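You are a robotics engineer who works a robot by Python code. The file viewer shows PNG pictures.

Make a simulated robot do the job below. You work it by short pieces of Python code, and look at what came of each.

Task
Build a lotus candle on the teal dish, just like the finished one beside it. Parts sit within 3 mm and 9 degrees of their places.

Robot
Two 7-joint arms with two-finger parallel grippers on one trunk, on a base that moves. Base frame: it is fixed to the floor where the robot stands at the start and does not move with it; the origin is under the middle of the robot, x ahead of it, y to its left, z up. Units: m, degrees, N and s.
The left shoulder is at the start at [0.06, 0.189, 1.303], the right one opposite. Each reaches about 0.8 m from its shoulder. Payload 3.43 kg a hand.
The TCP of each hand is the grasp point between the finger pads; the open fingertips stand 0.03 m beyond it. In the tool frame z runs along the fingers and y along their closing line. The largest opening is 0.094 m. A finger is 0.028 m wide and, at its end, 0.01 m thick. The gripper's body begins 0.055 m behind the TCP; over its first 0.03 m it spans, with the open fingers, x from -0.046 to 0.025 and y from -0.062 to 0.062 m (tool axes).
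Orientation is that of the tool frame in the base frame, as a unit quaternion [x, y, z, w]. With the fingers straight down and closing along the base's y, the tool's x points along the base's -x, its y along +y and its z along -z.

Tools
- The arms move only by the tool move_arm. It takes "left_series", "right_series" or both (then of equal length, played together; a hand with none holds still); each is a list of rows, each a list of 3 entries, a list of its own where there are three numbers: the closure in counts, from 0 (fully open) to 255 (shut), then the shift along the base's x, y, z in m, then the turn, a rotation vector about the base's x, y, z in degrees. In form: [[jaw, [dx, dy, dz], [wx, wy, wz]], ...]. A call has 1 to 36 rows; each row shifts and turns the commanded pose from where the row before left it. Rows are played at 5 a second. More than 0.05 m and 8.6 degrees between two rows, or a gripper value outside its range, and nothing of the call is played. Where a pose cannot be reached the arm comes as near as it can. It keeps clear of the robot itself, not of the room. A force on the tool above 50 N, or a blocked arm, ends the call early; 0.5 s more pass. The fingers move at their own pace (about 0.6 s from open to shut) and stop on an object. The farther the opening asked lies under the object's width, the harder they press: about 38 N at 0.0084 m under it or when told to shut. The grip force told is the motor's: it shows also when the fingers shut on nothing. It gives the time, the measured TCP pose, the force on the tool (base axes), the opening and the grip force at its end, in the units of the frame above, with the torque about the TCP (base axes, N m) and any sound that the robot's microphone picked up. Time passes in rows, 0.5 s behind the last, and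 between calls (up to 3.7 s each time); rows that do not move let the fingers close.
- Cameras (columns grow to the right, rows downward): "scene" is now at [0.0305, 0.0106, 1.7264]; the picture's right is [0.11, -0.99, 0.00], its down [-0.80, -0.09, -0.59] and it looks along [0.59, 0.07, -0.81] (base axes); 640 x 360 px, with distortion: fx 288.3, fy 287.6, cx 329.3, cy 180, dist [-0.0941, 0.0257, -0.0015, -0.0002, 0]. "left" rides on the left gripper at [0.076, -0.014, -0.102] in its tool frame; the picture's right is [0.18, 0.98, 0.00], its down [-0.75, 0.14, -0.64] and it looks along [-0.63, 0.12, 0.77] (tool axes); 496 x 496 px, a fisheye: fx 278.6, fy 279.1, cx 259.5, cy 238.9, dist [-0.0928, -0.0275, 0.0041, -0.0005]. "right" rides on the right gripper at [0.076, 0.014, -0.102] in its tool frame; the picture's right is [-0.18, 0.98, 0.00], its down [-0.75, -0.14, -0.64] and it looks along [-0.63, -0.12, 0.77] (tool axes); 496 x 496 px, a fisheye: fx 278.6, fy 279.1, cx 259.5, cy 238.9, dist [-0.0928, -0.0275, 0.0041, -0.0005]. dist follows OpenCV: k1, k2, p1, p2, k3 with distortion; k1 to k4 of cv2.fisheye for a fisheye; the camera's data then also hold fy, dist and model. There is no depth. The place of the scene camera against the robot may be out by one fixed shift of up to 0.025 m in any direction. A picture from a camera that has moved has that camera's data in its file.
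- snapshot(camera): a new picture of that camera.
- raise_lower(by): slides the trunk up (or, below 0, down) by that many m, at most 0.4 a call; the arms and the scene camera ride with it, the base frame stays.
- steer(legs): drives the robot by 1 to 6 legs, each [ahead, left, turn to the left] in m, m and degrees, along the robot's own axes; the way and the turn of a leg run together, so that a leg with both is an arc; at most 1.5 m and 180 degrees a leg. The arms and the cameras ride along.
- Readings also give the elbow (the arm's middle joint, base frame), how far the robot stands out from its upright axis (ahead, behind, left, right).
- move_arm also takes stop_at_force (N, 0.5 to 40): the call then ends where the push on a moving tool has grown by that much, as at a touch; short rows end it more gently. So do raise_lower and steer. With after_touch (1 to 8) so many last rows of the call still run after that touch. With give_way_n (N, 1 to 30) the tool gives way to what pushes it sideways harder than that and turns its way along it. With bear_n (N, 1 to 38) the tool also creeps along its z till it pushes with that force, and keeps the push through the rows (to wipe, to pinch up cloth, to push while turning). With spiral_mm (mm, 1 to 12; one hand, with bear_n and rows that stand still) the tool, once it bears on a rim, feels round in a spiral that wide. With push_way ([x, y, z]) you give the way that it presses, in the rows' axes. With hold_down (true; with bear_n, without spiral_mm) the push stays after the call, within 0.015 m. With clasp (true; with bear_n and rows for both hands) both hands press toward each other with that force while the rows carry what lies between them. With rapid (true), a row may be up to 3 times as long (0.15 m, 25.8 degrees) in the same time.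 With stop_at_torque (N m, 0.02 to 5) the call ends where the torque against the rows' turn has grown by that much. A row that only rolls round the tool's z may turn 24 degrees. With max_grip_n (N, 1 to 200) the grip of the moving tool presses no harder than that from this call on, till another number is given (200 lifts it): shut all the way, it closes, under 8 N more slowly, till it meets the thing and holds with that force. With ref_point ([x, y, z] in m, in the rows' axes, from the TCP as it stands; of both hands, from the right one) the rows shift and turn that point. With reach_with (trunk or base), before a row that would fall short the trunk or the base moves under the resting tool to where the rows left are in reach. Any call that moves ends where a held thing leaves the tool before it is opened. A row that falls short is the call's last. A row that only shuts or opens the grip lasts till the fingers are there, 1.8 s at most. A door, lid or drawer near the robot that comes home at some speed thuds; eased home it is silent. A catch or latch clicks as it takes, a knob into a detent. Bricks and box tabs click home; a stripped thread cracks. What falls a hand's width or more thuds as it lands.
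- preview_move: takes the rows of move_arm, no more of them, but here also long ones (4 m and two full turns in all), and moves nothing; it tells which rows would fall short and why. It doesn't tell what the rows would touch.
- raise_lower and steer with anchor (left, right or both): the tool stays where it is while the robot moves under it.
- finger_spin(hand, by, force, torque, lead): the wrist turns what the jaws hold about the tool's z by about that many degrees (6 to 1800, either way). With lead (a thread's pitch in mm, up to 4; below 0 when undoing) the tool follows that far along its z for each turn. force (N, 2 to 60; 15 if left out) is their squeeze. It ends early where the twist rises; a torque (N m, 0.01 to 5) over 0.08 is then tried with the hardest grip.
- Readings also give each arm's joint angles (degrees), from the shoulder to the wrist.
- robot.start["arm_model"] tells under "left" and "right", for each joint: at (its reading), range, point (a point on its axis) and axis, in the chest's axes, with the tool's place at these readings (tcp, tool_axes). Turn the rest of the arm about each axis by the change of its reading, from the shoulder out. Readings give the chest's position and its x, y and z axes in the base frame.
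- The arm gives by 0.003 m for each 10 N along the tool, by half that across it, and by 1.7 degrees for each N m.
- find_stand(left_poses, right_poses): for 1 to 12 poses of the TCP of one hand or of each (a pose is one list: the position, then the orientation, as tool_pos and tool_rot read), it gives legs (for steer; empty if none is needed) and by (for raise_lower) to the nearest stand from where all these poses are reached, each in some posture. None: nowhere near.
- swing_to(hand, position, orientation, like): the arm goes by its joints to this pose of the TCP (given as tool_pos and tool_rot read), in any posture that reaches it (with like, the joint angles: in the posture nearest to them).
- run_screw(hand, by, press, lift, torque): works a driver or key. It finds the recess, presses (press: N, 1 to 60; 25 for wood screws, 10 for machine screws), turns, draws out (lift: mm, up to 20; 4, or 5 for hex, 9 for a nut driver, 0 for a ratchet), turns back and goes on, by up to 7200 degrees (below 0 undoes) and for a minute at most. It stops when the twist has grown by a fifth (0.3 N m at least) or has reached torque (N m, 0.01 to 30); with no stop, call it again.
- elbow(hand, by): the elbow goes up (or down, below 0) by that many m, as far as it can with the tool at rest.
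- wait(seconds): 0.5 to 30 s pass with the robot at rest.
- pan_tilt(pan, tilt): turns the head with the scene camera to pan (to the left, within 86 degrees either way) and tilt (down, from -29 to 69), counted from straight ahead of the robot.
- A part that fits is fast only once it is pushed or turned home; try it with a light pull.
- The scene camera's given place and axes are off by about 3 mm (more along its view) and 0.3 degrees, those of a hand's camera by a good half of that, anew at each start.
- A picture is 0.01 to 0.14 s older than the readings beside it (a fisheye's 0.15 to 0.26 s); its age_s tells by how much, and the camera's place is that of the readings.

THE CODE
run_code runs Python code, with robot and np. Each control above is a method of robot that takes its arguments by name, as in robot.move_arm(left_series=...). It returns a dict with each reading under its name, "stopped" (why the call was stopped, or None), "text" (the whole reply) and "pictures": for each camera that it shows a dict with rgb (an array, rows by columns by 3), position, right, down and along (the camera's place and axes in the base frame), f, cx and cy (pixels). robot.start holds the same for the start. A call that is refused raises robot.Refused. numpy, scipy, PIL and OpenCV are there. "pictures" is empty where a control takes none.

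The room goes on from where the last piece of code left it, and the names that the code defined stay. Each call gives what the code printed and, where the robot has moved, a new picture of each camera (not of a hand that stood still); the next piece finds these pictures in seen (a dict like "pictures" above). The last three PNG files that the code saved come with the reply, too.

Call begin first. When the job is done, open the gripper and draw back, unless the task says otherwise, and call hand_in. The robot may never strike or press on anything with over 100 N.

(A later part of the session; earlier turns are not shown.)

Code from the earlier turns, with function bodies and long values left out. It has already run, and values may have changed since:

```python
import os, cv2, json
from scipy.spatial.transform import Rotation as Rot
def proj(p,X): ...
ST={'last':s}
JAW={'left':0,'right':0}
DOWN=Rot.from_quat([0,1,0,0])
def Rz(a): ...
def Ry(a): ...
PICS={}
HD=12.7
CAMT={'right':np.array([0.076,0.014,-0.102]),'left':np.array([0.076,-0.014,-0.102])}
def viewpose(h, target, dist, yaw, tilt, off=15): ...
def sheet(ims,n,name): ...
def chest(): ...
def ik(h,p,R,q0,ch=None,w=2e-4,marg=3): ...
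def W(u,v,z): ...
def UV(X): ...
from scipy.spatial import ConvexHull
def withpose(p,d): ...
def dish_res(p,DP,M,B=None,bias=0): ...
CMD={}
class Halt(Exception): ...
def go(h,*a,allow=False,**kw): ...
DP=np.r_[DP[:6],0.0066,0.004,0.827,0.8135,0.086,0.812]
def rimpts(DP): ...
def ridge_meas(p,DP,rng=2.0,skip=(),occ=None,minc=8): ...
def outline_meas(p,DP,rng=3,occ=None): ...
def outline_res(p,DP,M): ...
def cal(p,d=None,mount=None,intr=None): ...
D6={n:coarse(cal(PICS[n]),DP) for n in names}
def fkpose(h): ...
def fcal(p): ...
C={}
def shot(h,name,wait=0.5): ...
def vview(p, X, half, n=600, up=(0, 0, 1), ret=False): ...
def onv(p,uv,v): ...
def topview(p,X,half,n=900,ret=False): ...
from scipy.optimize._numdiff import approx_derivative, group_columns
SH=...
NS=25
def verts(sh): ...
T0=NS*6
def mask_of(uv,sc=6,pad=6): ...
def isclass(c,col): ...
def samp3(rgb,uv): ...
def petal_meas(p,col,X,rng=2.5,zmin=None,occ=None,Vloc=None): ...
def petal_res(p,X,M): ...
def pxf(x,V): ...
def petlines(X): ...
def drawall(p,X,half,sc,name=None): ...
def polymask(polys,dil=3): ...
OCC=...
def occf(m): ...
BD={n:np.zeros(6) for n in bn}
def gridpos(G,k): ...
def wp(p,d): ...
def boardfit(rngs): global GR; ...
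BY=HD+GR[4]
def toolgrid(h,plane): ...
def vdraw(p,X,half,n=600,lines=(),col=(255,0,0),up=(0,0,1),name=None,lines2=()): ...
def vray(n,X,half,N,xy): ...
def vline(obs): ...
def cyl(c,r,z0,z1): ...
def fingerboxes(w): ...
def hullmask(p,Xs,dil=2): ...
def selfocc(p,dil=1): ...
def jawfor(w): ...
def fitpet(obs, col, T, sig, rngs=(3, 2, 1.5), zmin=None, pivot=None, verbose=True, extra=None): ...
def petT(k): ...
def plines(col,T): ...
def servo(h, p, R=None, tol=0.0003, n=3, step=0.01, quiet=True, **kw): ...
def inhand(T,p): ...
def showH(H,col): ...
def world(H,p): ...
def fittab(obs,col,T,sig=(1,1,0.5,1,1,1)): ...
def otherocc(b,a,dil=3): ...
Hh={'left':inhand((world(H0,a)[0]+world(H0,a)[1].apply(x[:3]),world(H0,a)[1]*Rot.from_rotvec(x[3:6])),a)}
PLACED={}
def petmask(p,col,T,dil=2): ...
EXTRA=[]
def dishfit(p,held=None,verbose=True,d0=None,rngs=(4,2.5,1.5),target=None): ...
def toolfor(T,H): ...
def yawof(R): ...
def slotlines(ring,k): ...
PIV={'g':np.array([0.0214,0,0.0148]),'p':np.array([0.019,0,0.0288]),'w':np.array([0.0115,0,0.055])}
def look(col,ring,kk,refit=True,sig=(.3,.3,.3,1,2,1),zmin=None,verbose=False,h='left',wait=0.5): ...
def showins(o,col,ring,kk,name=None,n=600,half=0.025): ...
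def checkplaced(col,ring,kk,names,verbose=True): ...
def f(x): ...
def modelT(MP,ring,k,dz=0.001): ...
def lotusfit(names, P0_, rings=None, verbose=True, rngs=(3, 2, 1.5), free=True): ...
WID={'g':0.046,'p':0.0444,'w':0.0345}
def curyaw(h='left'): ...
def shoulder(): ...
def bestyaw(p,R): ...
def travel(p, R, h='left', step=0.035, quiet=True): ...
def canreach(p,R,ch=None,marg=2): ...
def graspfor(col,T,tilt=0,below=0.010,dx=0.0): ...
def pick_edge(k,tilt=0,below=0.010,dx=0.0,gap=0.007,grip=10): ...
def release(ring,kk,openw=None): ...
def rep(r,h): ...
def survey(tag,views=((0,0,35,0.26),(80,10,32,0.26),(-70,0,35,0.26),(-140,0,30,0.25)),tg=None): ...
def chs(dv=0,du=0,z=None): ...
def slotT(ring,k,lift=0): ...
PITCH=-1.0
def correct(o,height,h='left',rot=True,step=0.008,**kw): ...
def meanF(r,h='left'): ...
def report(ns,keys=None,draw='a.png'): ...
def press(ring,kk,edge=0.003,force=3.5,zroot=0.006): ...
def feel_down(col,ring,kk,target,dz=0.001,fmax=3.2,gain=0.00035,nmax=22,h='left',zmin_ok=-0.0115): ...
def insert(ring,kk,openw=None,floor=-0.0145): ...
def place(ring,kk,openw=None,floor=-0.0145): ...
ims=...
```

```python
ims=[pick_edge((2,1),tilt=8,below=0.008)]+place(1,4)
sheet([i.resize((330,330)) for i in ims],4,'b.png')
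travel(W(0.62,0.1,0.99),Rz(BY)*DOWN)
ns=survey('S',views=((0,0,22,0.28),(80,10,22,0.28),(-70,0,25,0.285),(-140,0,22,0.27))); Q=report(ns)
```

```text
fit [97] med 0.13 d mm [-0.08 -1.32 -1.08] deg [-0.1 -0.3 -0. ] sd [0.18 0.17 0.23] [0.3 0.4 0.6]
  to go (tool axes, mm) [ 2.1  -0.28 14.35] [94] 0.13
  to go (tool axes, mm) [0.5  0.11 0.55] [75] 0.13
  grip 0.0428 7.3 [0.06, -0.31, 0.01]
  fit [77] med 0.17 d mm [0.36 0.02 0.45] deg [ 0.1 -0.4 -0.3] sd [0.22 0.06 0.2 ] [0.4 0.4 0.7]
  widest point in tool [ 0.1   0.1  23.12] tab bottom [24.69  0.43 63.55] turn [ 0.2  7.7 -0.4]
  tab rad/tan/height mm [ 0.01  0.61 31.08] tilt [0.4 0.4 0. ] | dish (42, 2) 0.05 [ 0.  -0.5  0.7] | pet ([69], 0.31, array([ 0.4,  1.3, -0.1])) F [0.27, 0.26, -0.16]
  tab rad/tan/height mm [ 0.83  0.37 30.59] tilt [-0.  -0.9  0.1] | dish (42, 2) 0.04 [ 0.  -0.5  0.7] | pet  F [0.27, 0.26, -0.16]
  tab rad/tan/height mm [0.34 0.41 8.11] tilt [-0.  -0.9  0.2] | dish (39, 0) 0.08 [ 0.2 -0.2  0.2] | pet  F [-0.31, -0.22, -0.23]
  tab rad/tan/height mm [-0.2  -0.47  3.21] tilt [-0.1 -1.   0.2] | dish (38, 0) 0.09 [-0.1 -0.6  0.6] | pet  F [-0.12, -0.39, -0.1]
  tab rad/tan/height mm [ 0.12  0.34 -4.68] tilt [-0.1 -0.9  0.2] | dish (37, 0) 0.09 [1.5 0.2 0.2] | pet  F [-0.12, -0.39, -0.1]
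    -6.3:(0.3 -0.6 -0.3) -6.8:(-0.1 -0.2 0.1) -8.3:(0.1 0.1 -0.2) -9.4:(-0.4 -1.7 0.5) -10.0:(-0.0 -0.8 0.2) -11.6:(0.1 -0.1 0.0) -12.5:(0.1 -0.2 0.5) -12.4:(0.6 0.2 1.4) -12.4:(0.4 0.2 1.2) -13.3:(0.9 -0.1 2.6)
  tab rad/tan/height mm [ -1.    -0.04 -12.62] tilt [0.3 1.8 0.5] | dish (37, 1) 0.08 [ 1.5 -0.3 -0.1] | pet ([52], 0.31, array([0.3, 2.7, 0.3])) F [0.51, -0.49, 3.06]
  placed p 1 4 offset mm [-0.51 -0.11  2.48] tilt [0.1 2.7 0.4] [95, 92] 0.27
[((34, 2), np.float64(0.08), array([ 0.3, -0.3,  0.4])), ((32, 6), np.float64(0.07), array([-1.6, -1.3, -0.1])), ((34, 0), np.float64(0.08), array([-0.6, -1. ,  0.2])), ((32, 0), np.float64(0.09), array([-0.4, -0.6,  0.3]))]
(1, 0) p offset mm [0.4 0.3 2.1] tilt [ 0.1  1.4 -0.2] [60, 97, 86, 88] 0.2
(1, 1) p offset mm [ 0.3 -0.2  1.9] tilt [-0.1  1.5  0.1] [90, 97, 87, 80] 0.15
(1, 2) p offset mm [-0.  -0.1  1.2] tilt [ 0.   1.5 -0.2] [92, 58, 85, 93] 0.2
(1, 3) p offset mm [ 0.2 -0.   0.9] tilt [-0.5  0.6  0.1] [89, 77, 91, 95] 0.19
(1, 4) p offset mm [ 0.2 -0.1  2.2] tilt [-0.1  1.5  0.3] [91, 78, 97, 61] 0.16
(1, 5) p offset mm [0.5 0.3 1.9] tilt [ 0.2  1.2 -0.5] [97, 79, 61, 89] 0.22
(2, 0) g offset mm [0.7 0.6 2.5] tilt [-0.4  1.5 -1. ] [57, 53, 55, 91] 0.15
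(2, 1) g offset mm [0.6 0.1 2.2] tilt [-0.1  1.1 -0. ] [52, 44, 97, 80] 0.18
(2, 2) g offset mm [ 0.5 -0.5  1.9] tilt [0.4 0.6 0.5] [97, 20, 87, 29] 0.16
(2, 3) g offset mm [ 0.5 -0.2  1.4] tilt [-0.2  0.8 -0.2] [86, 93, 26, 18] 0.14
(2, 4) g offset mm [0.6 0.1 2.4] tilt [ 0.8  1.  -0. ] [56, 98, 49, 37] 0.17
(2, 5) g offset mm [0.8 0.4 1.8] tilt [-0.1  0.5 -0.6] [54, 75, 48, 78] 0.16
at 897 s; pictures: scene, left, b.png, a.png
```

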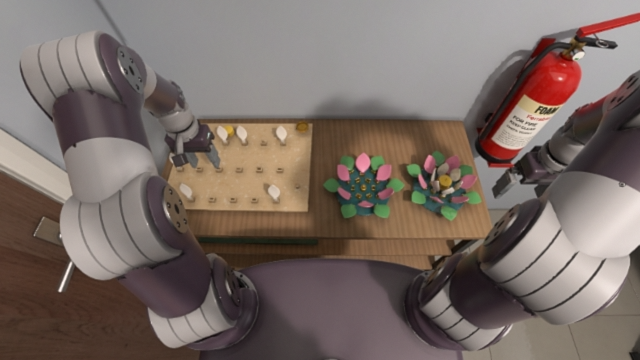

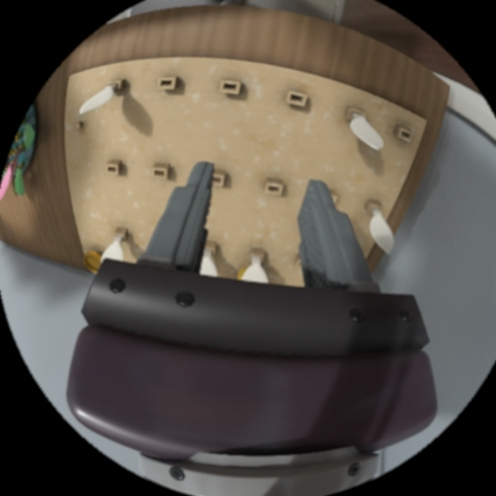

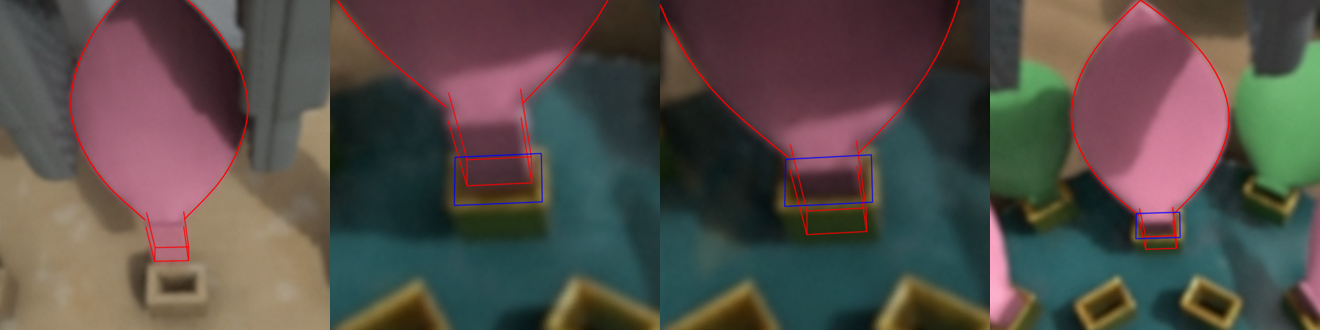

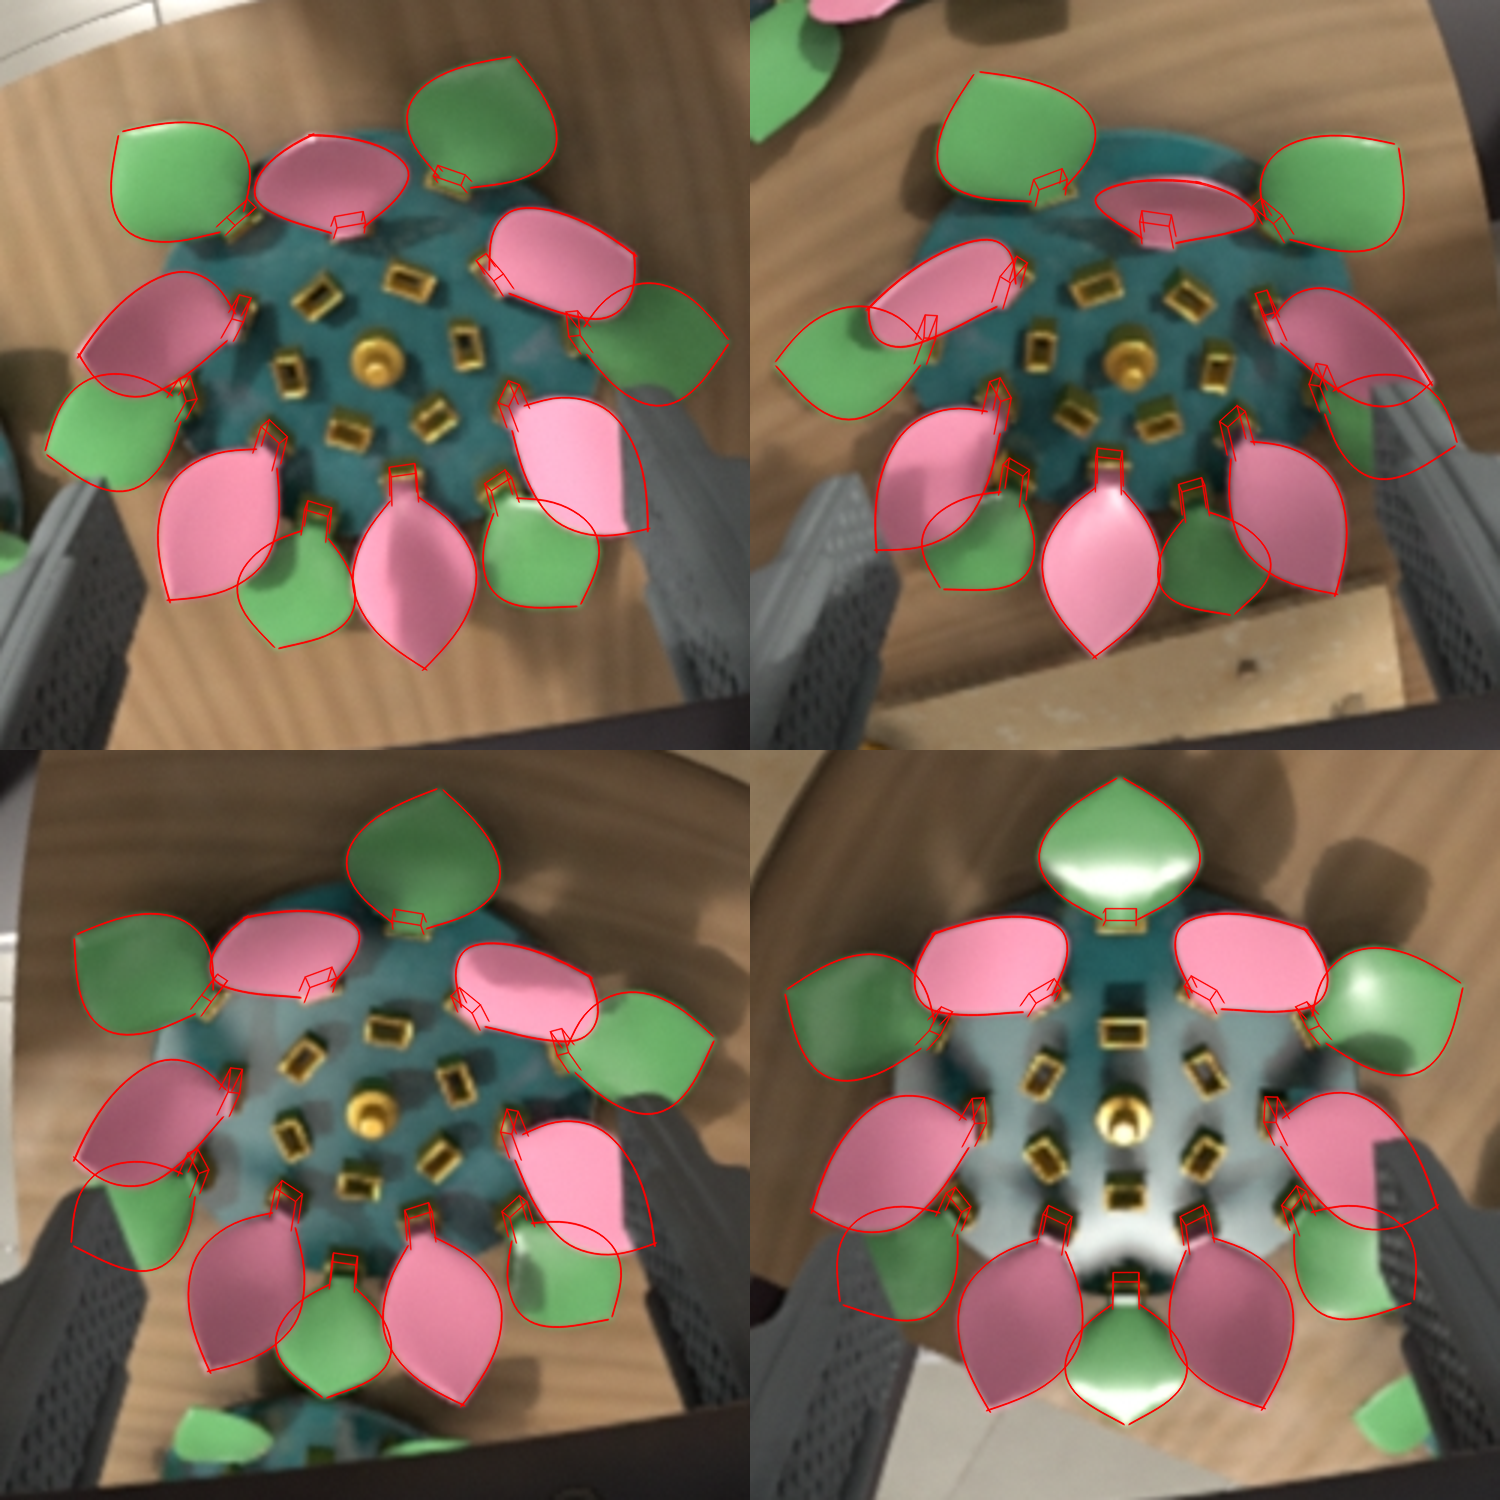

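```python
def cylpts(c,prof,R=None,n=72):
    a=np.linspace(0,2*np.pi,n,endpoint=False); P=np.vstack([np.stack([r*np.cos(a),r*np.sin(a),0*a+z],1) for r,z in prof])
    return (P if R is None else R.apply(P))+c
def isgold(c): return (c[...,2]<0.45*c[...,0])&(c[...,2]<0.52*c[...,1])&(c[...,0]>35)&(c[...,0]>0.95*c[...,1])
def hull_meas(p,X,rng,occ=None,cls=isgold):
    if 'fl' not in p: p['fl']=cv2.GaussianBlur(p['rgb'].astype(np.float32),(0,0),0.5)
    uv=proj(p,X); hv=ConvexHull(uv).vertices; out=[]; ts=np.arange(-rng-3,rng+3.01,0.25)
    for a,b in zip(hv,np.roll(hv,-1)):
        e=uv[b]-uv[a]; Ln=np.linalg.norm(e); n=np.array([e[1],-e[0]])/Ln
        for f in ([0.5] if Ln<4 else np.linspace(0.15,0.85,int(Ln/2))):
            m=uv[a]+f*e
            if m.min()<6 or m.max()>489 or (occ is not None and (occ(m+3*n) or occ(m))): continue
            pr=samp3(p['fl'],m+np.outer(ts,n)); D=pr[:-18]-pr[18:]; sat=(pr[:,1]-pr[:,2])/(pr[:,1]+pr[:,2]+15); cl=cls(pr[:-18])&~cls(pr[18:])
            if not cl.any(): continue
            g=(sat[6:-12]-sat[12:-6])*cl; j=np.argmax(g)
            if g[j]<0.02 or j==0 or j==len(g)-1: continue
            d=D[j]/np.linalg.norm(D[j]); y=pr@d; gg=y[6:-12]-y[12:-6]; tt=ts[9:-9]
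            lo=max(0,j-7);hi=min(len(gg),j+8); w=np.maximum(gg[lo:hi]-0.6*gg[lo:hi].max(),0)
            if w.sum()<=0: continue
            t=(w*tt[lo:hi]).sum()/w.sum()
            if abs(t)<=rng: out.append((a,b,f,*(m+t*n),*n))
    return np.array(out).reshape(-1,7)
def hull_res(p,X,M):
    if not len(M): return np.zeros(0)
    f=M[:,2:3]; return ((proj(p,X[M[:,0].astype(int)]*(1-f)+X[M[:,1].astype(int)]*f)-M[:,3:5])*M[:,5:7]).sum(1)
def fitcyl(obs,x0,sig,rngs=(4,3,2,1.5),verbose=True,cls=isgold):
    # x: centre of the top face (3), radius, height, tilt about x and y
    x=np.array(x0,float); x0=x.copy(); sg=np.array(sig,float)
    def pts(x): return cylpts(x[:3],[(x[3],0),(x[3],-x[4])],Rot.from_rotvec([x[5],x[6],0]))
    for rng in rngs:
        X=pts(x); Ms=[hull_meas(q,X,rng,occf(o) if o is not None else None,cls) for q,o in obs]; n=sum(map(len,Ms))
        f=lambda x: np.concatenate([hull_res(q,pts(x),M)/0.5 for (q,o),M in zip(obs,Ms)]+[(x-x0)/sg])
        for it in range(3):
            r=f(x); J=approx_derivative(f,x,method='2-point',abs_step=1e-6,f0=r); w=np.ones(len(r)); w[:n]=1/np.sqrt(1+(r[:n]/max(1,rng/1.5))**2); A=J*w[:,None]; x=x-np.linalg.solve(A.T@A,A.T@(r*w))
    med=np.median(np.abs(f(x)[:n]))*.5 if n else 9
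    if verbose: print('  cyl',[len(M) for M in Ms],'med %.2f'%med,'uvz',UV(x[:3]),'r,h mm',np.round(x[3:5]*1000,2),'tilt',np.round(np.degrees(x[5:]),1))
    return x,dict(n=n,med=med)
def cyllines(x):
    P=cylpts(x[:3],[(x[3],0),(x[3],-x[4])],Rot.from_rotvec([x[5],x[6],0])); return [P[list(range(72))+[0]],P[list(range(72,144))+[72]]]
JAW['left']=jawfor(0.056)
travel(W(0.83,-0.133,0.95),Rz(BY)*Ry(-15)*DOWN); go('left',W(0.85,-0.133,0.91),quiet=True); a=shot('left','u0')
obs=[(a,selfocc(a))]+[(wp(C[n],BD[n]),OCC[C[n]['hand']]) for n in ['h2','B2']]
XC,info=fitcyl(obs,[*W(0.861,-0.1335,0.832),0.0213,0.010,0,0],[.003,.003,.003,.002,.003,.002,.002])
ims=[vdraw(q,XC[:3],0.035,400,cyllines(XC)) for q,o in obs]
# the post
post=np.array([DP[0],DP[1],0])
for n in ['d4','d5','e6']:
    ims.append(vdraw(cal(PICS[n],D6[n]),post+[0,0,0.83],0.022,400,cyl(post,0.009,0.8135,0.829)+cyl(post,0.004,0.829,0.84)))
sheet(ims,3,'a.png')
```

```text
cyl [68, 77, 78] med 0.26 uvz [ 0.8614 -0.1321  0.8311] r,h mm [20.68  9.22] tilt [0. 0.]
at 901 s; pictures: scene, left, a.png
```

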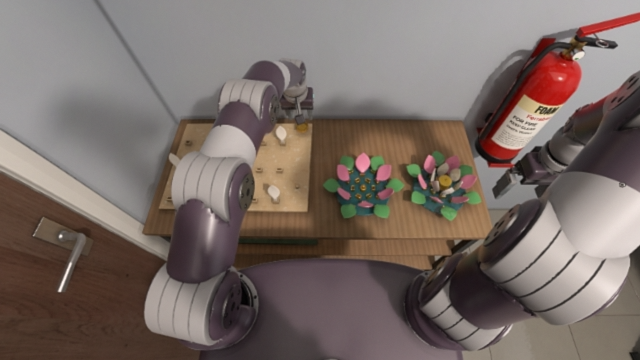

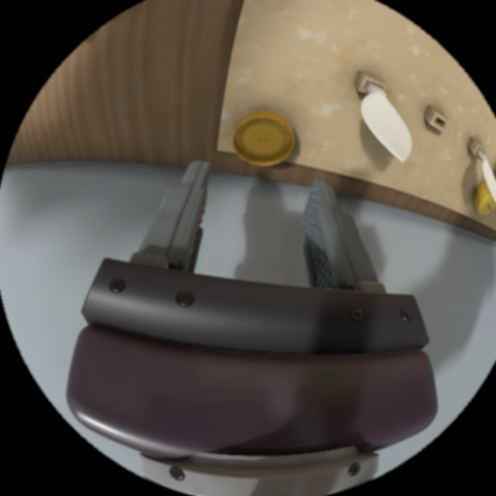

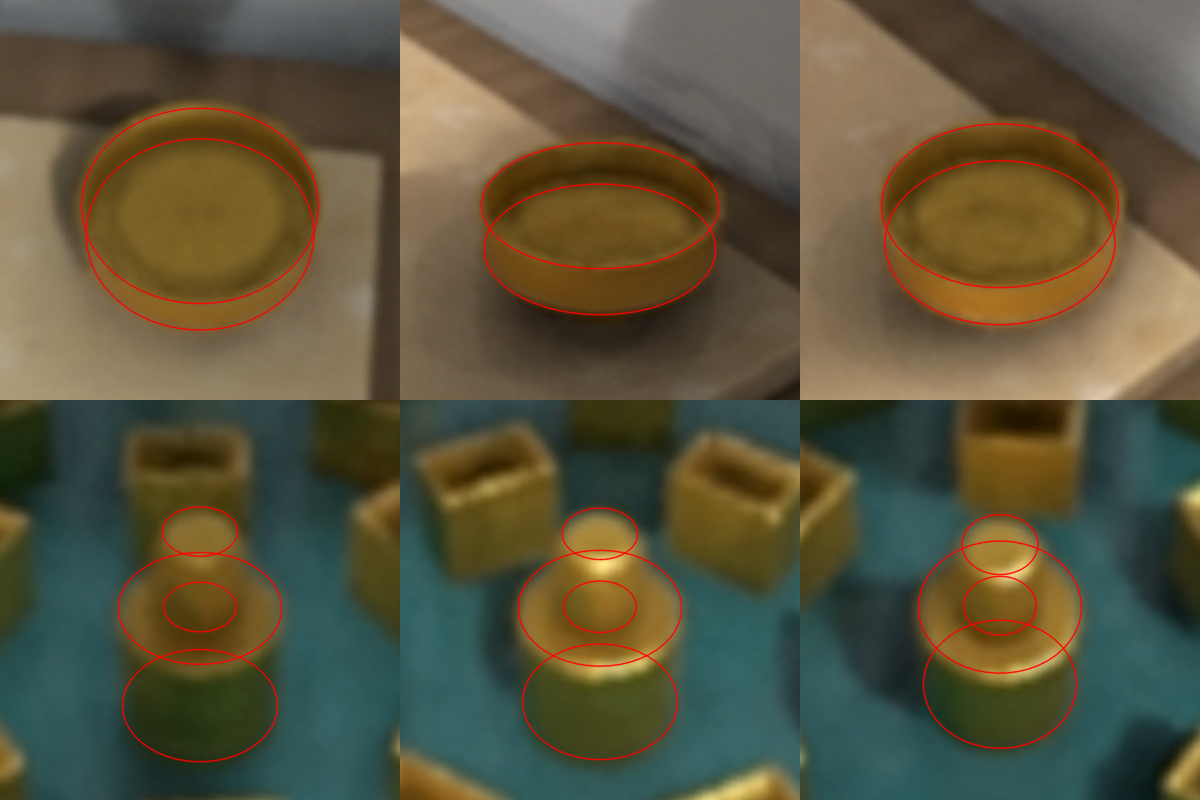

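```python
def pick_cyl(X,width,tilt,zc,below=0.006,gap=0.010,grip=10,sig=None,yaw=None,occx=None,lift=0.02,minn=35):
    h='left'; gR=Rz(BY if yaw is None else yaw)*Ry(-tilt)*DOWN; X=np.array(X); JAW[h]=jawfor(width+gap)
    def gpos(X): return X[:3]+[0,0,-zc]-gR.apply([0,0,0.031-below])
    sig=sig or [.003,.003,.0005,.0003,.0005,.001,.001]
    go(h,gpos(X)+[0,0,0.04],gR,quiet=True)
    def see():
        a=shot(h,'u1'); occ=selfocc(a)
        if occx is not None: occ=occ|occx(a)
        Y,info=fitcyl([(a,occ)],X,sig,verbose=False)
        if info['n']<minn or info['med']>0.4: raise Halt('poor fit %s'%info)
        return a,Y,info
    a,Y,info=see(); X[:2]=Y[:2]
    go(h,CMD[h][0]+gpos(Y)+[0,0,0.016]-a['fp'],step=0.01,stop_at_force=4,quiet=True)
    for it in range(4):
        a,Y,info=see(); e=gpos(Y)-a['fp']; et=gR.inv().apply(e)*1000; print('  to go',np.round(et,2),info)
        if it>0 and abs(et[1])<0.45 and abs(et[0])<1.0 and abs(et[2])<1.2: break
        go(h,CMD[h][0]+e,step=0.005,stop_at_force=4,quiet=True)
    H0=(a['fR'].inv().apply(Y[:3]-a['fp']),a['fR'].inv())
    r=go(h,jaw=255,max_grip_n=grip,tail=5,quiet=True); print('  grip',r['left_grip_width'],r['left_grip_force'],r['left_mean force'],'top centre in tool',H0[0]*1000)
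    if abs(r['left_grip_width']-width)>0.004: raise Halt('odd width')
    go(h,CMD[h][0]+[0,0,lift],step=0.003,stop_at_force=6,quiet=True); go(h,CMD[h][0]+[0,0,0.015],step=0.007,quiet=True)
    return H0,Y
XC[3]=0.0209; XC[4]=0.0098; XC[2]=0.8315
Hc,Y=pick_cyl(XC,0.042,12,0.005)
a=shot('left','u2'); Tc=world(Hc,a)
Xh,info=fitcyl([(a,selfocc(a))],[*Tc[0],*Y[3:5],0,0],[.001,.001,.0005,.0002,.0003,.02,.02]); print('in tool',a['fR'].inv().apply(Xh[:3]-a['fp'])*1000)
vdraw(a,Xh[:3],0.04,600,cyllines(Xh),name='a.png')
```

```text
to go [ 3.63 -0.89 14.71] {'n': 74, 'med': np.float64(0.3097180886098875)}
  to go [-0.85  0.24 -0.21] {'n': 67, 'med': np.float64(0.2804235067794931)}
  grip 0.0418 8.3 [-0.1, -0.27, 0.02] top centre in tool [-1.8137  0.2687 19.9019]
  cyl [48] med 0.17 uvz [ 0.8614 -0.1319  0.8655] r,h mm [20.79 10.31] tilt [1.1 2.1]
in tool [-1.7011 -0.1095 20.1855]
at 911 s; pictures: scene, left, a.png
```

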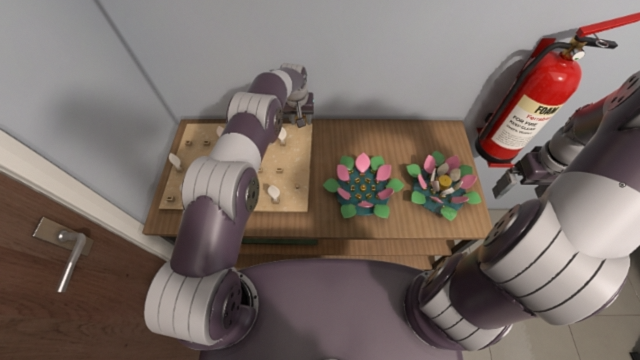

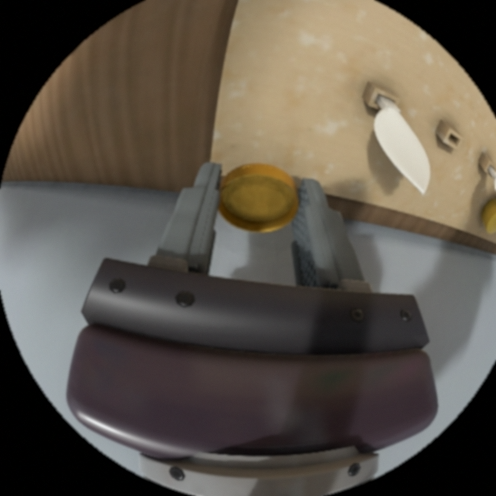

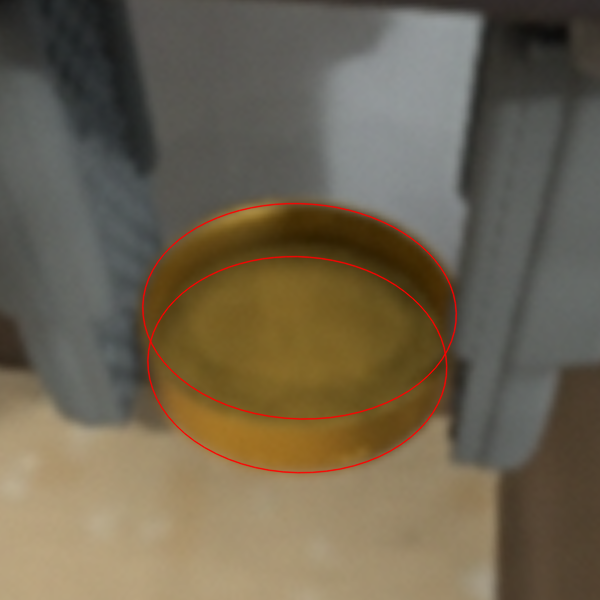

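```python
Hc=(np.array([-0.00175,0.0,0.020]),Hc[1])
go('left',CMD['left'][0]*[1,1,0]+[0,0,0.97],quiet=True); a=shot('left','u3')
travel(W(0.66,-0.08,1.04),Rz(HD+75)*Ry(-12)*DOWN,quiet=False)
tg=CMD['left'][0]+[0,0,-0.03]
p,R=viewpose('right',tg,0.25,HD+80,50,34); print(UV(p),UV(p+R.apply([0,0,0.03])),UV(p+R.apply(CAMT['right'])),ik('right',p,R,[0,20,40,90,70,30,-120]))
vdraw(a,W(0.861,-0.132,0.82),0.04,400,name='b.png')
```

```text
left t 915.1 uvz [ 0.6601 -0.0782  1.0421] F [0.1, 0.6, -0.7] w 0.0418 gf 7.7 q [-11  17  30  88 -17  45  98]   
[ 0.6282 -0.1966  1.0287] [ 0.6322 -0.174   1.0094] [ 0.5924 -0.3193  1.036 ] (array([ -11.3043,   13.3085,   47.2865,   89.5058,   83.4726,   45.9241, -139.6267]), np.float64(3.2829828433766708e-06), np.float64(0.0022574069375433333))
at 915 s; pictures: scene, left, b.png
```

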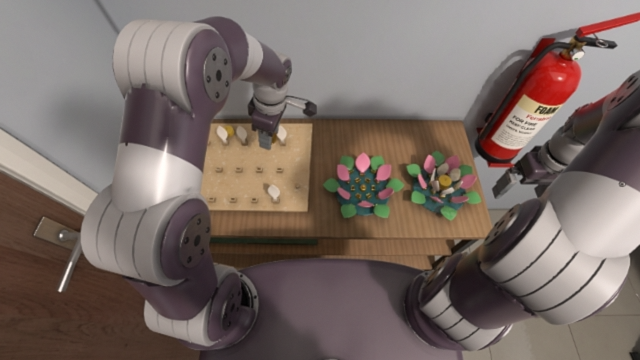

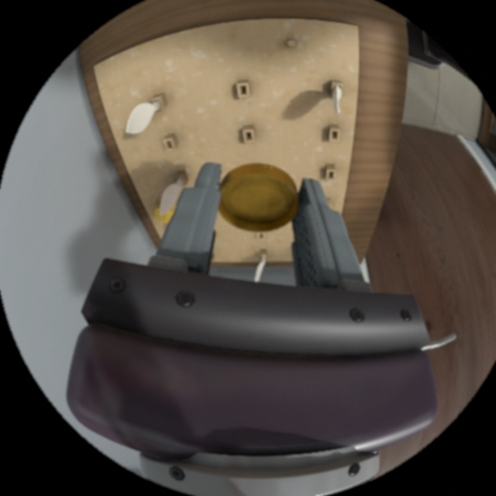

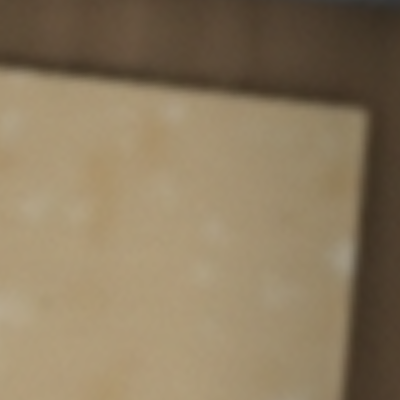

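```python
travel(W(0.66,-0.07,1.04),Rz(HD)*Ry(-12)*DOWN)
tg=CMD['left'][0]+[0,0,-0.03]
p,R=viewpose('right',tg,0.25,HD+85,50,34)
go('right',W(0.58,-0.42,1.06),Rz(HD+40)*DOWN,quiet=True); go('right',p+W(0,-0.1,0.03),Rz(HD+75)*Ry(-30)*DOWN,quiet=True); go('right',p,R)
a=shot('left','u4'); b=shot('right','u4r',0); Tc=world(Hc,a)
X=np.r_[Tc[0],0.0209,0.0098,Tc[1].as_rotvec()[:2]*0]
sheet([vdraw(b,Tc[0]-[0,0,0.01],0.035,650,cyllines(X)+cyl(Tc[0],0.009,Tc[0][2]-0.01,Tc[0][2]-0.0202)),vdraw(b,Tc[0]-[0,0,0.01],0.035,650)],2,'a.png')
```

```text
right t 922.6 uvz [ 0.6381 -0.1894  1.0263] F [0.2, 0.6, -0.6] w 0.094 gf 0.0 q [ -12   14   50   82   76   49 -135]
at 923 s; pictures: scene, right, left, a.png
```

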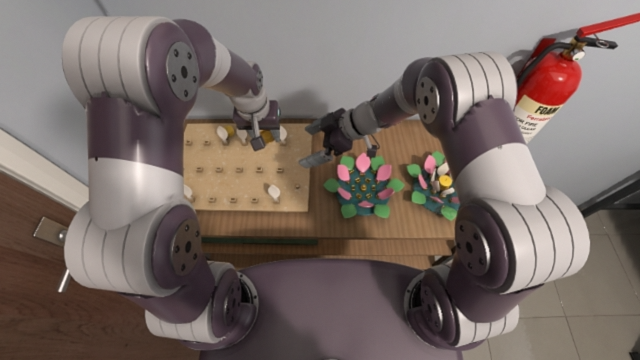

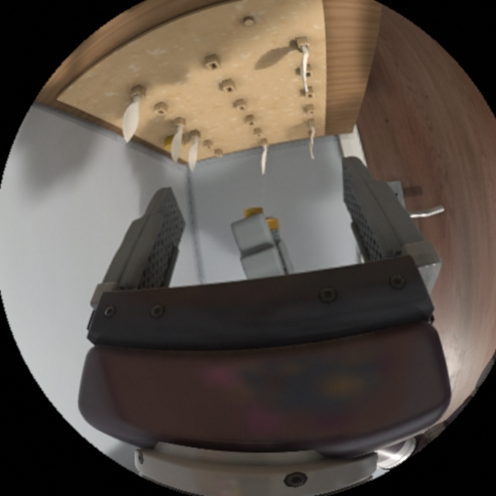

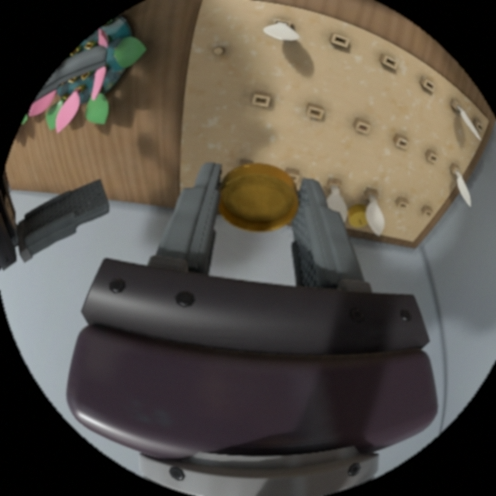

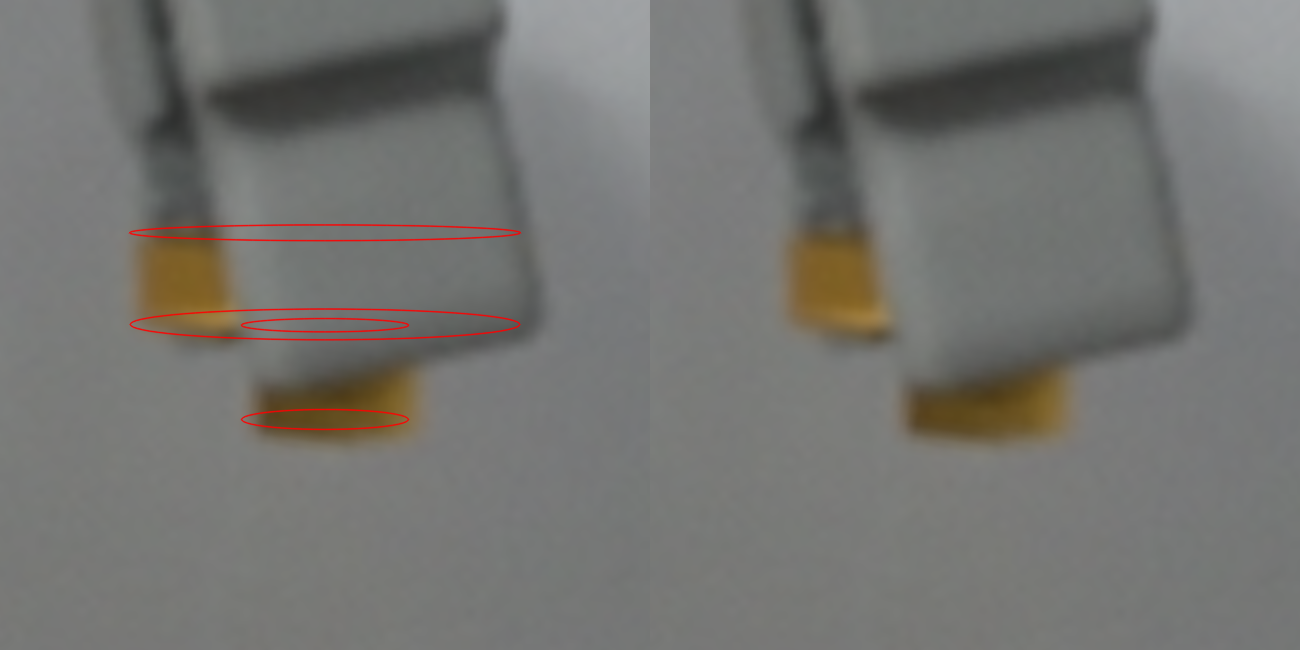

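```python
def park():
    go('right',CMD['right'][0]+W(-0.02,-0.1,0.03),Rz(HD+75)*Ry(-30)*DOWN,quiet=True); go('right',W(0.58,-0.42,1.06),Rz(HD+40)*DOWN,quiet=True); go('right',W(0.50,-0.66,1.05),Rz(HD)*DOWN,quiet=True)
park()
REF={k:PLACED[k] for k in PLACED}
def dishfit(p,held=None,verbose=True,d0=None,rngs=(4,2.5,1.5),target=None,heldpts=None,usepet=True):
    d=np.zeros(6) if d0 is None else np.array(d0); base=selfocc(p,2)
    if 'fl' not in p: p['fl']=cv2.GaussianBlur(p['rgb'].astype(np.float32),(0,0),0.5)
    if held is not None: base=base|petmask(p,held[0],world(held[1],p))
    if heldpts is not None: base=base|hullmask(p,[p['fp']+p['fR'].apply(heldpts)],2)
    Vs={c:verts(SH[c]) for c in 'gpw'}; XR={k:T[1].apply(Vs[c])+T[0] for k,(c,T) in REF.items()} if usepet else {}
    for rng in rngs:
        q=withpose(p,d); b2=base|hullmask(q,EXTRA,2) if EXTRA else base; occ=b2.copy(); mk={}; ds={}
        for kk,(col,T) in PLACED.items(): mk[kk]=petmask(q,col,T); occ|=mk[kk]; ds[kk]=np.linalg.norm(T[0]+T[1].apply(PIV[col])-q['position'])
        M=ridge_meas(q,DP,rng,occ=occ,minc=5); O=outline_meas(q,DP,rng+1.5,occ=cv2.dilate(occ.astype(np.uint8),np.ones((5,5),np.uint8))>0); B=rimpts(DP)
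        PM=[]
        for k,X in XR.items():
            oc=b2.copy()
            for k2 in mk:
                if k2!=k and (k2[0]<=k[0] or ds[k2]<ds[k]): oc|=mk[k2]
            Mk=petal_meas(q,REF[k][0],X,rng,0.006,occf(oc),Vs[REF[k][0]])
            if len(Mk)>8: PM.append((X,Mk))
        npet=sum(len(m) for _,m in PM); n=len(M)+len(O)+npet
        wt=np.ones(len(M))
        if target is not None and len(M): wt=1/(0.7+np.linalg.norm(B[M[:,0].astype(int)].mean(1)-target,axis=1)/0.1)
        def f(d):
            q=withpose(p,d); return np.concatenate([dish_res(q,DP,M,B)*wt/0.35 if len(M) else [],outline_res(q,DP,O)/0.7 if len(O) else []]+[petal_res(q,X,m)/1.6 for X,m in PM]+[d/np.array([.003,.003,.001,.0015,.0015,.004])])
        for it in range(3):
            r=f(d); J=approx_derivative(f,d,method='2-point',abs_step=1e-6,f0=r); w=np.ones(len(r)); sc=np.r_[np.ones(len(M)+len(O)),np.full(npet,0.4)]*max(1,rng/1.5); w[:n]=1/np.sqrt(1+(r[:n]/sc)**2); A=J*w[:,None]; Hs=A.T@A; d=d-np.linalg.solve(Hs,A.T@(r*w))
    r=f(d); q=withpose(p,d); dR=Rot.from_rotvec(d[3:]); q['fR']=dR*p['fR']; q['fp']=q['position']+dR.apply(p['fp']-p['position']); q['d']=d; q['nfit']=(len(M)+npet//10,len(M),npet)
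    mr=np.median(np.abs(r[:len(M)]))*0.35 if len(M) else 0; mp=np.median(np.abs(r[n-npet:n]))*1.6 if npet else 0
    q['med']=max(mr if len(M)>8 else 0,mp/2)
    if verbose: print('  dish',q['nfit'],'med rim %.2f pet %.2f'%(mr,mp),'d',np.round(UV(d[:3])*1000,2),np.round(np.degrees(d[3:]),2))
    return q
POST=np.array([DP[0],DP[1],0.0])
def lookc(H,prof,zb,zref,name='v'):
    a=shot('left',name); hp=H[0]+H[1].apply(cylpts(np.zeros(3),prof,n=24))
    q=dishfit(a,heldpts=hp,d0=ST.get('d0'),rngs=(4,2.5,1.5),verbose=False); ST['d0']=q['d']*[1,1,1,0,0,0]
    T=world(H,q); tb=T[0]+T[1].apply([0,0,zb]); e=tb-POST-[0,0,zref]; up=T[1].apply([0,0,1])
    print('  bottom u/v/height mm',np.round(UV(e)*1000,2),'lean',np.round(np.degrees(UV(up)[:2]),1),'| dish',q['nfit'],'%.2f'%q['med'],np.round(UV(q['d'][:3])*1000,1),'F',ST['last'].get('left_mean force'))
    return dict(q=q,T=T,e=e)
CUPPROF=[(0.021,0),(0.021,-0.0105),(0.009,-0.0215)]
R=Rz(BY-20)*Ry(-12)*DOWN; Tt=(POST+[0,0,0.828+0.021],Rz(-20)); p,R=toolfor(Tt,Hc); print(canreach(p,R),canreach(p+[0,0,0.1],R))
travel([p[0],p[1],0.99],R); go('left',p+[0,0,0.04],R,step=0.015)
ST['d0']=None
o=lookc(Hc,CUPPROF,-0.021,0.839)
go('left',CMD['left'][0]-o['e']+[0,0,0.01],step=0.008,quiet=True); o=lookc(Hc,CUPPROF,-0.021,0.839)
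dishfit(C['v'],heldpts=Hc[0]+Hc[1].apply(cylpts(np.zeros(3),CUPPROF,n=24)),usepet=False)
vdraw(o['q'],POST+[0,0,0.845],0.05,800,cyllines(np.r_[o['T'][0],0.0209,0.0098,0,0])+cyl(POST,0.009,0.8135,0.828),lines2=sum([slotlines(0,k_) for k_ in range(6)],[]),name='a.png')
```

```text
(np.True_, array([-40,  43,  33,  78, -15,  15,  34])) (np.True_, array([-40,  31,  26,  88,  -9,  24,  28]))
left t 932.7 uvz [ 0.6176 -0.3252  0.9095] F [0.9, 0.9, -0.9] w 0.0418 gf 7.9 q [-39  36  34  81 -11  19  30]   
  bottom u/v/height mm [ 1.35  1.82 31.3 ] lean [0.2 0.1] | dish (85, 28, 571) 0.15 [-1.3  0.3  0.3] F [0.03, -0.26, -0.73]
  bottom u/v/height mm [-0.71 -0.47 10.21] lean [0.2 0.1] | dish (69, 21, 482) 0.13 [-1.2  0.3  0.3] F [0.33, 0.17, -0.54]
  dish (20, 20, 0) med rim 0.10 pet 0.00 d [-1.3   0.18  0.34] [-0.01 -0.   -0.05]
at 935 s; pictures: scene, right, left, a.png
```

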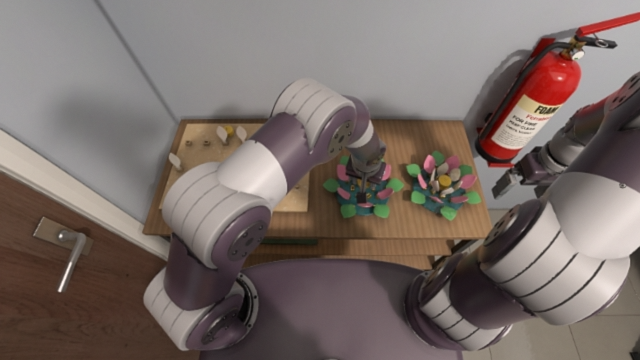

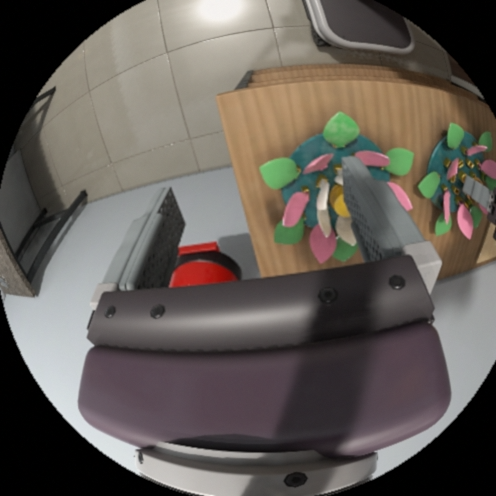

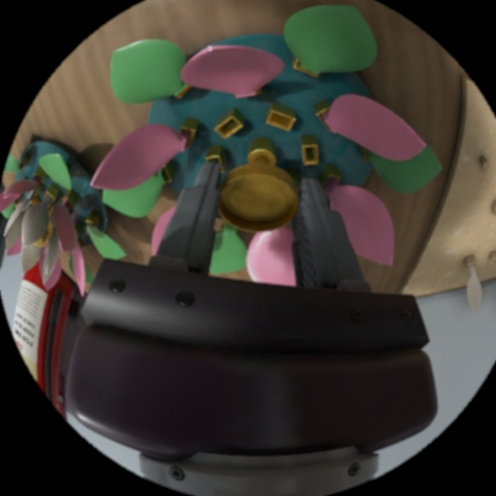

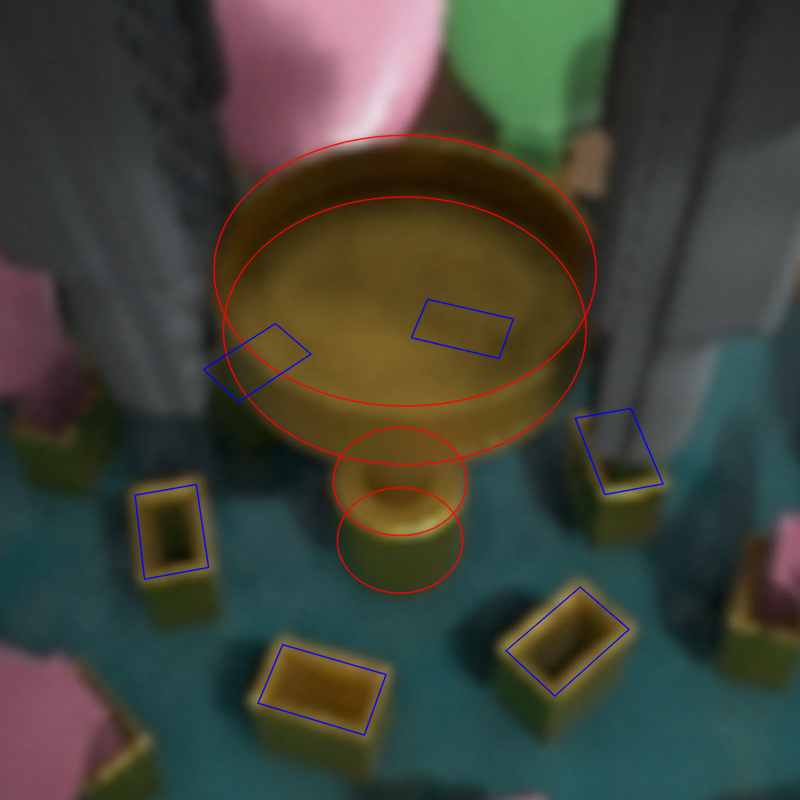

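```python
def feel(z0,target,zok,dz=0.001,gain=0.00035,nmax=24,h='left'):
    lat=np.zeros(3); zf0=fkpose(h)[0][2]; F=np.zeros(3); log=[]
    for i in range(nmax):
        d=-dz if F[2]<1.2 else (-dz/2 if F[2]<2.5 else -dz/5)
        r=go(h,CMD[h][0]+lat+[0,0,d],tail=3,quiet=True); F=meanF(r); z=z0+fkpose(h)[0][2]-zf0
        log.append('%.1f:(%.1f %.1f %.1f)'%(z*1000,*UV(F)))
        fl=F*[1,1,0]; n=np.linalg.norm(fl); lat=fl/n*min(0.0005,gain*(n-0.2)) if n>0.6 else np.zeros(3)
        if z<target or F[2]>5.5 or (F[2]>2.5 and z<zok): break
    print('   ',' '.join(log)); return z,F
for i in range(3):
    go('left',CMD['left'][0]-o['e']+[0,0,0.0025],step=0.005,quiet=True,stop_at_force=3); o=lookc(Hc,CUPPROF,-0.021,0.839)
    if np.abs(o['e'][:2]).max()<0.0005: break
z,F=feel(o['e'][2],-0.014,-0.009)
o=lookc(Hc,CUPPROF,-0.021,0.839)
vdraw(o['q'],POST+[0,0,0.845],0.05,600,cyllines(np.r_[o['T'][0],0.0209,0.0098,0,0]),name='a.png')
```

```text
bottom u/v/height mm [ 0.17 -0.22  2.7 ] lean [0.2 0.1] | dish (64, 19, 450) 0.17 [-1.2  0.2  0.5] F [0.0, -0.07, -0.54]
    1.7:(-0.2 -0.1 -0.6) 0.2:(-0.2 0.1 -0.5) -0.9:(0.2 -0.1 -0.4) -1.2:(-0.0 -0.1 -0.4) -3.1:(-0.0 0.3 -0.9) -4.0:(-0.4 0.2 -0.7) -4.7:(0.2 -0.1 -0.7) -5.7:(-0.2 0.2 -0.5) -5.7:(0.1 0.3 -0.2) -7.8:(-0.2 0.3 -0.6) -7.8:(0.2 -0.1 -0.3) -8.8:(-0.6 0.1 -0.7) -10.1:(-0.4 -0.5 0.6) -9.8:(-0.3 2.0 5.1)
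  bottom u/v/height mm [-0.1  -0.35 -9.73] lean [0.2 0.1] | dish (57, 18, 399) 0.16 [-0.9  0.1  0.5] F [-0.13, 1.29, 4.94]
at 949 s; pictures: scene, left, a.png
```

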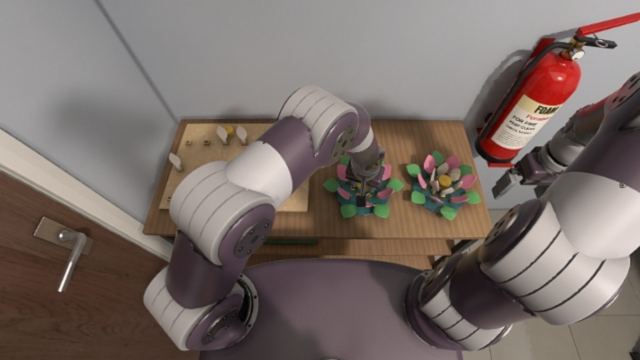

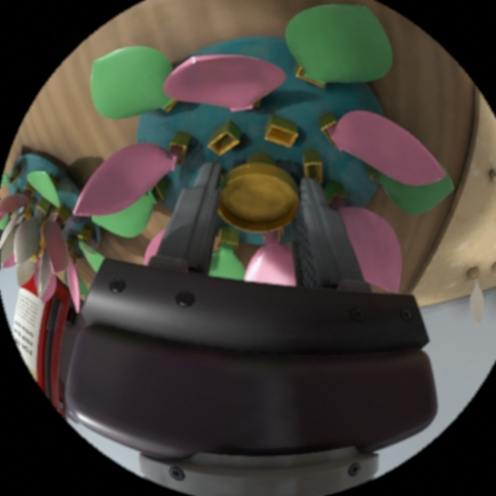

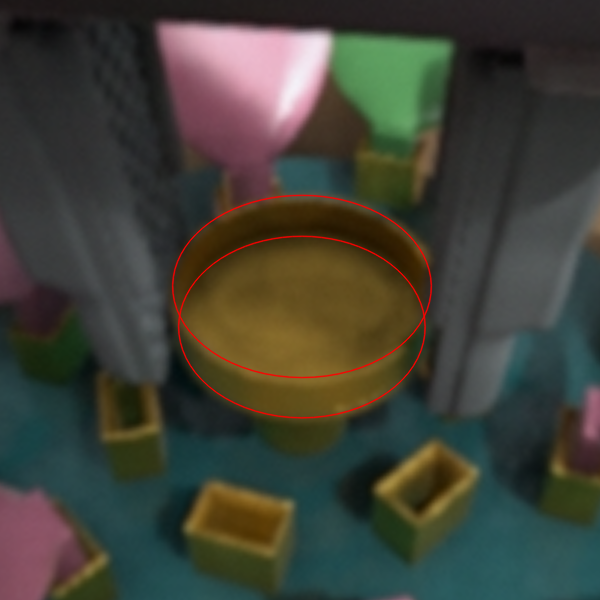

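```python
go('left',CMD['left'][0]+[0,0,0.0012],quiet=True,tail=1)
go('left',jaw=jawfor(0.052),tail=3,quiet=True); go('left',CMD['left'][0]+[0,0,0.025],step=0.005,stop_at_force=4,quiet=True)
EXTRA[:]=[cylpts(POST+[0,0,0.8503],CUPPROF,n=24)]
a=shot('left','cu0'); q=dishfit(a,d0=ST['d0'])
XD,info=fitcyl([(q,selfocc(q))],[*POST[:2],0.8503,0.0209,0.0098,0,0],[.002,.002,.001,.0002,.0005,.005,.005]); print('offset',UV(XD[:3]-POST)*1000)
vdraw(q,POST+[0,0,0.845],0.05,500,cyllines(XD),name='a.png')
go('left',CMD['left'][0]*[1,1,0]+[0,0,0.98],quiet=True)
V=verts(SH['w'])[:T0].reshape(NS,6,3)*1000
for i in range(10,25,2): print(i,'centre x,z',np.round(V[i,1,[0,2]],1),'edge',np.round(V[i,2],1))
cp,cR=chest()
def wgrasp(T,side=90,lean=0,below=0.020):
    Y=Rz(T[1].as_euler('xyz',degrees=True)[2]); R=Y*Ry(lean)*Rz(side)*DOWN
    tip=T[0]+T[1].apply([0.0123,0,0.0662]); return tip-R.apply([0,0,0.031-below]),R
for du,dv,z in [(0,0,1.18),(0,0.07,1.18),(0,0.07,1.21),(0.012,0.07,1.19),(0.012,0.1,1.19),(0,0.12,1.18)]:
    ch=chs(dv,du,z)
    print(du,dv,z,[int(all(canreach(wgrasp((petT(k)[0],Rz(BY)))[0]+[0,0,zz],wgrasp((petT(k)[0],Rz(BY)))[1],ch,1)[0] for zz in (0,0.04))) for k in [(0,0),(0,4),(1,5),(2,0),(2,2),(2,3)]],
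      [int(all(canreach(wgrasp(slotT(0,kk))[0]+[0,0,zz],wgrasp(slotT(0,kk))[1],ch,1)[0] for zz in (0,0.085))) for kk in range(6)])
```

```text
dish (72, 24, 486) med rim 0.21 pet 0.25 d [-1.1  -0.51  0.53] [-0.02 -0.02 -0.06]
  cyl [58] med 0.38 uvz [ 0.6209 -0.329   0.85  ] r,h mm [20.91  9.34] tilt [0.1 0.1]
offset [ -1.0326   0.1378 849.9775]
10 centre x,z [ 9.9 33.4] edge [ 7.5 17.2 34. ]
12 centre x,z [10.9 37.9] edge [ 8.5 17.1 38.4]
14 centre x,z [11.7 42.5] edge [ 9.5 16.2 42.8]
16 centre x,z [12.2 47.2] edge [10.4 14.5 47.3]
18 centre x,z [12.5 51.9] edge [11.2 12.1 51.9]
20 centre x,z [12.5 56.6] edge [11.9  8.9 56.6]
22 centre x,z [12.5 61.4] edge [12.2  5.2 61.4]
24 centre x,z [12.2 66.2] edge [12.2  1.1 66.2]
0 0 1.18 [1, 1, 1, 0, 0, 0] [1, 1, 1, 1, 1, 1]
0 0.07 1.18 [1, 1, 1, 0, 0, 0] [1, 1, 1, 1, 0, 0]
0 0.07 1.21 [1, 1, 1, 0, 0, 0] [1, 1, 1, 1, 0, 0]
0.012 0.07 1.19 [1, 1, 1, 0, 1, 0] [1, 1, 1, 1, 0, 0]
0.012 0.1 1.19 [1, 1, 1, 0, 1, 0] [0, 1, 1, 1, 0, 0]
0 0.12 1.18 [1, 1, 1, 0, 0, 0] [0, 1, 1, 0, 0, 0]
at 954 s; pictures: scene, left, a.png
```

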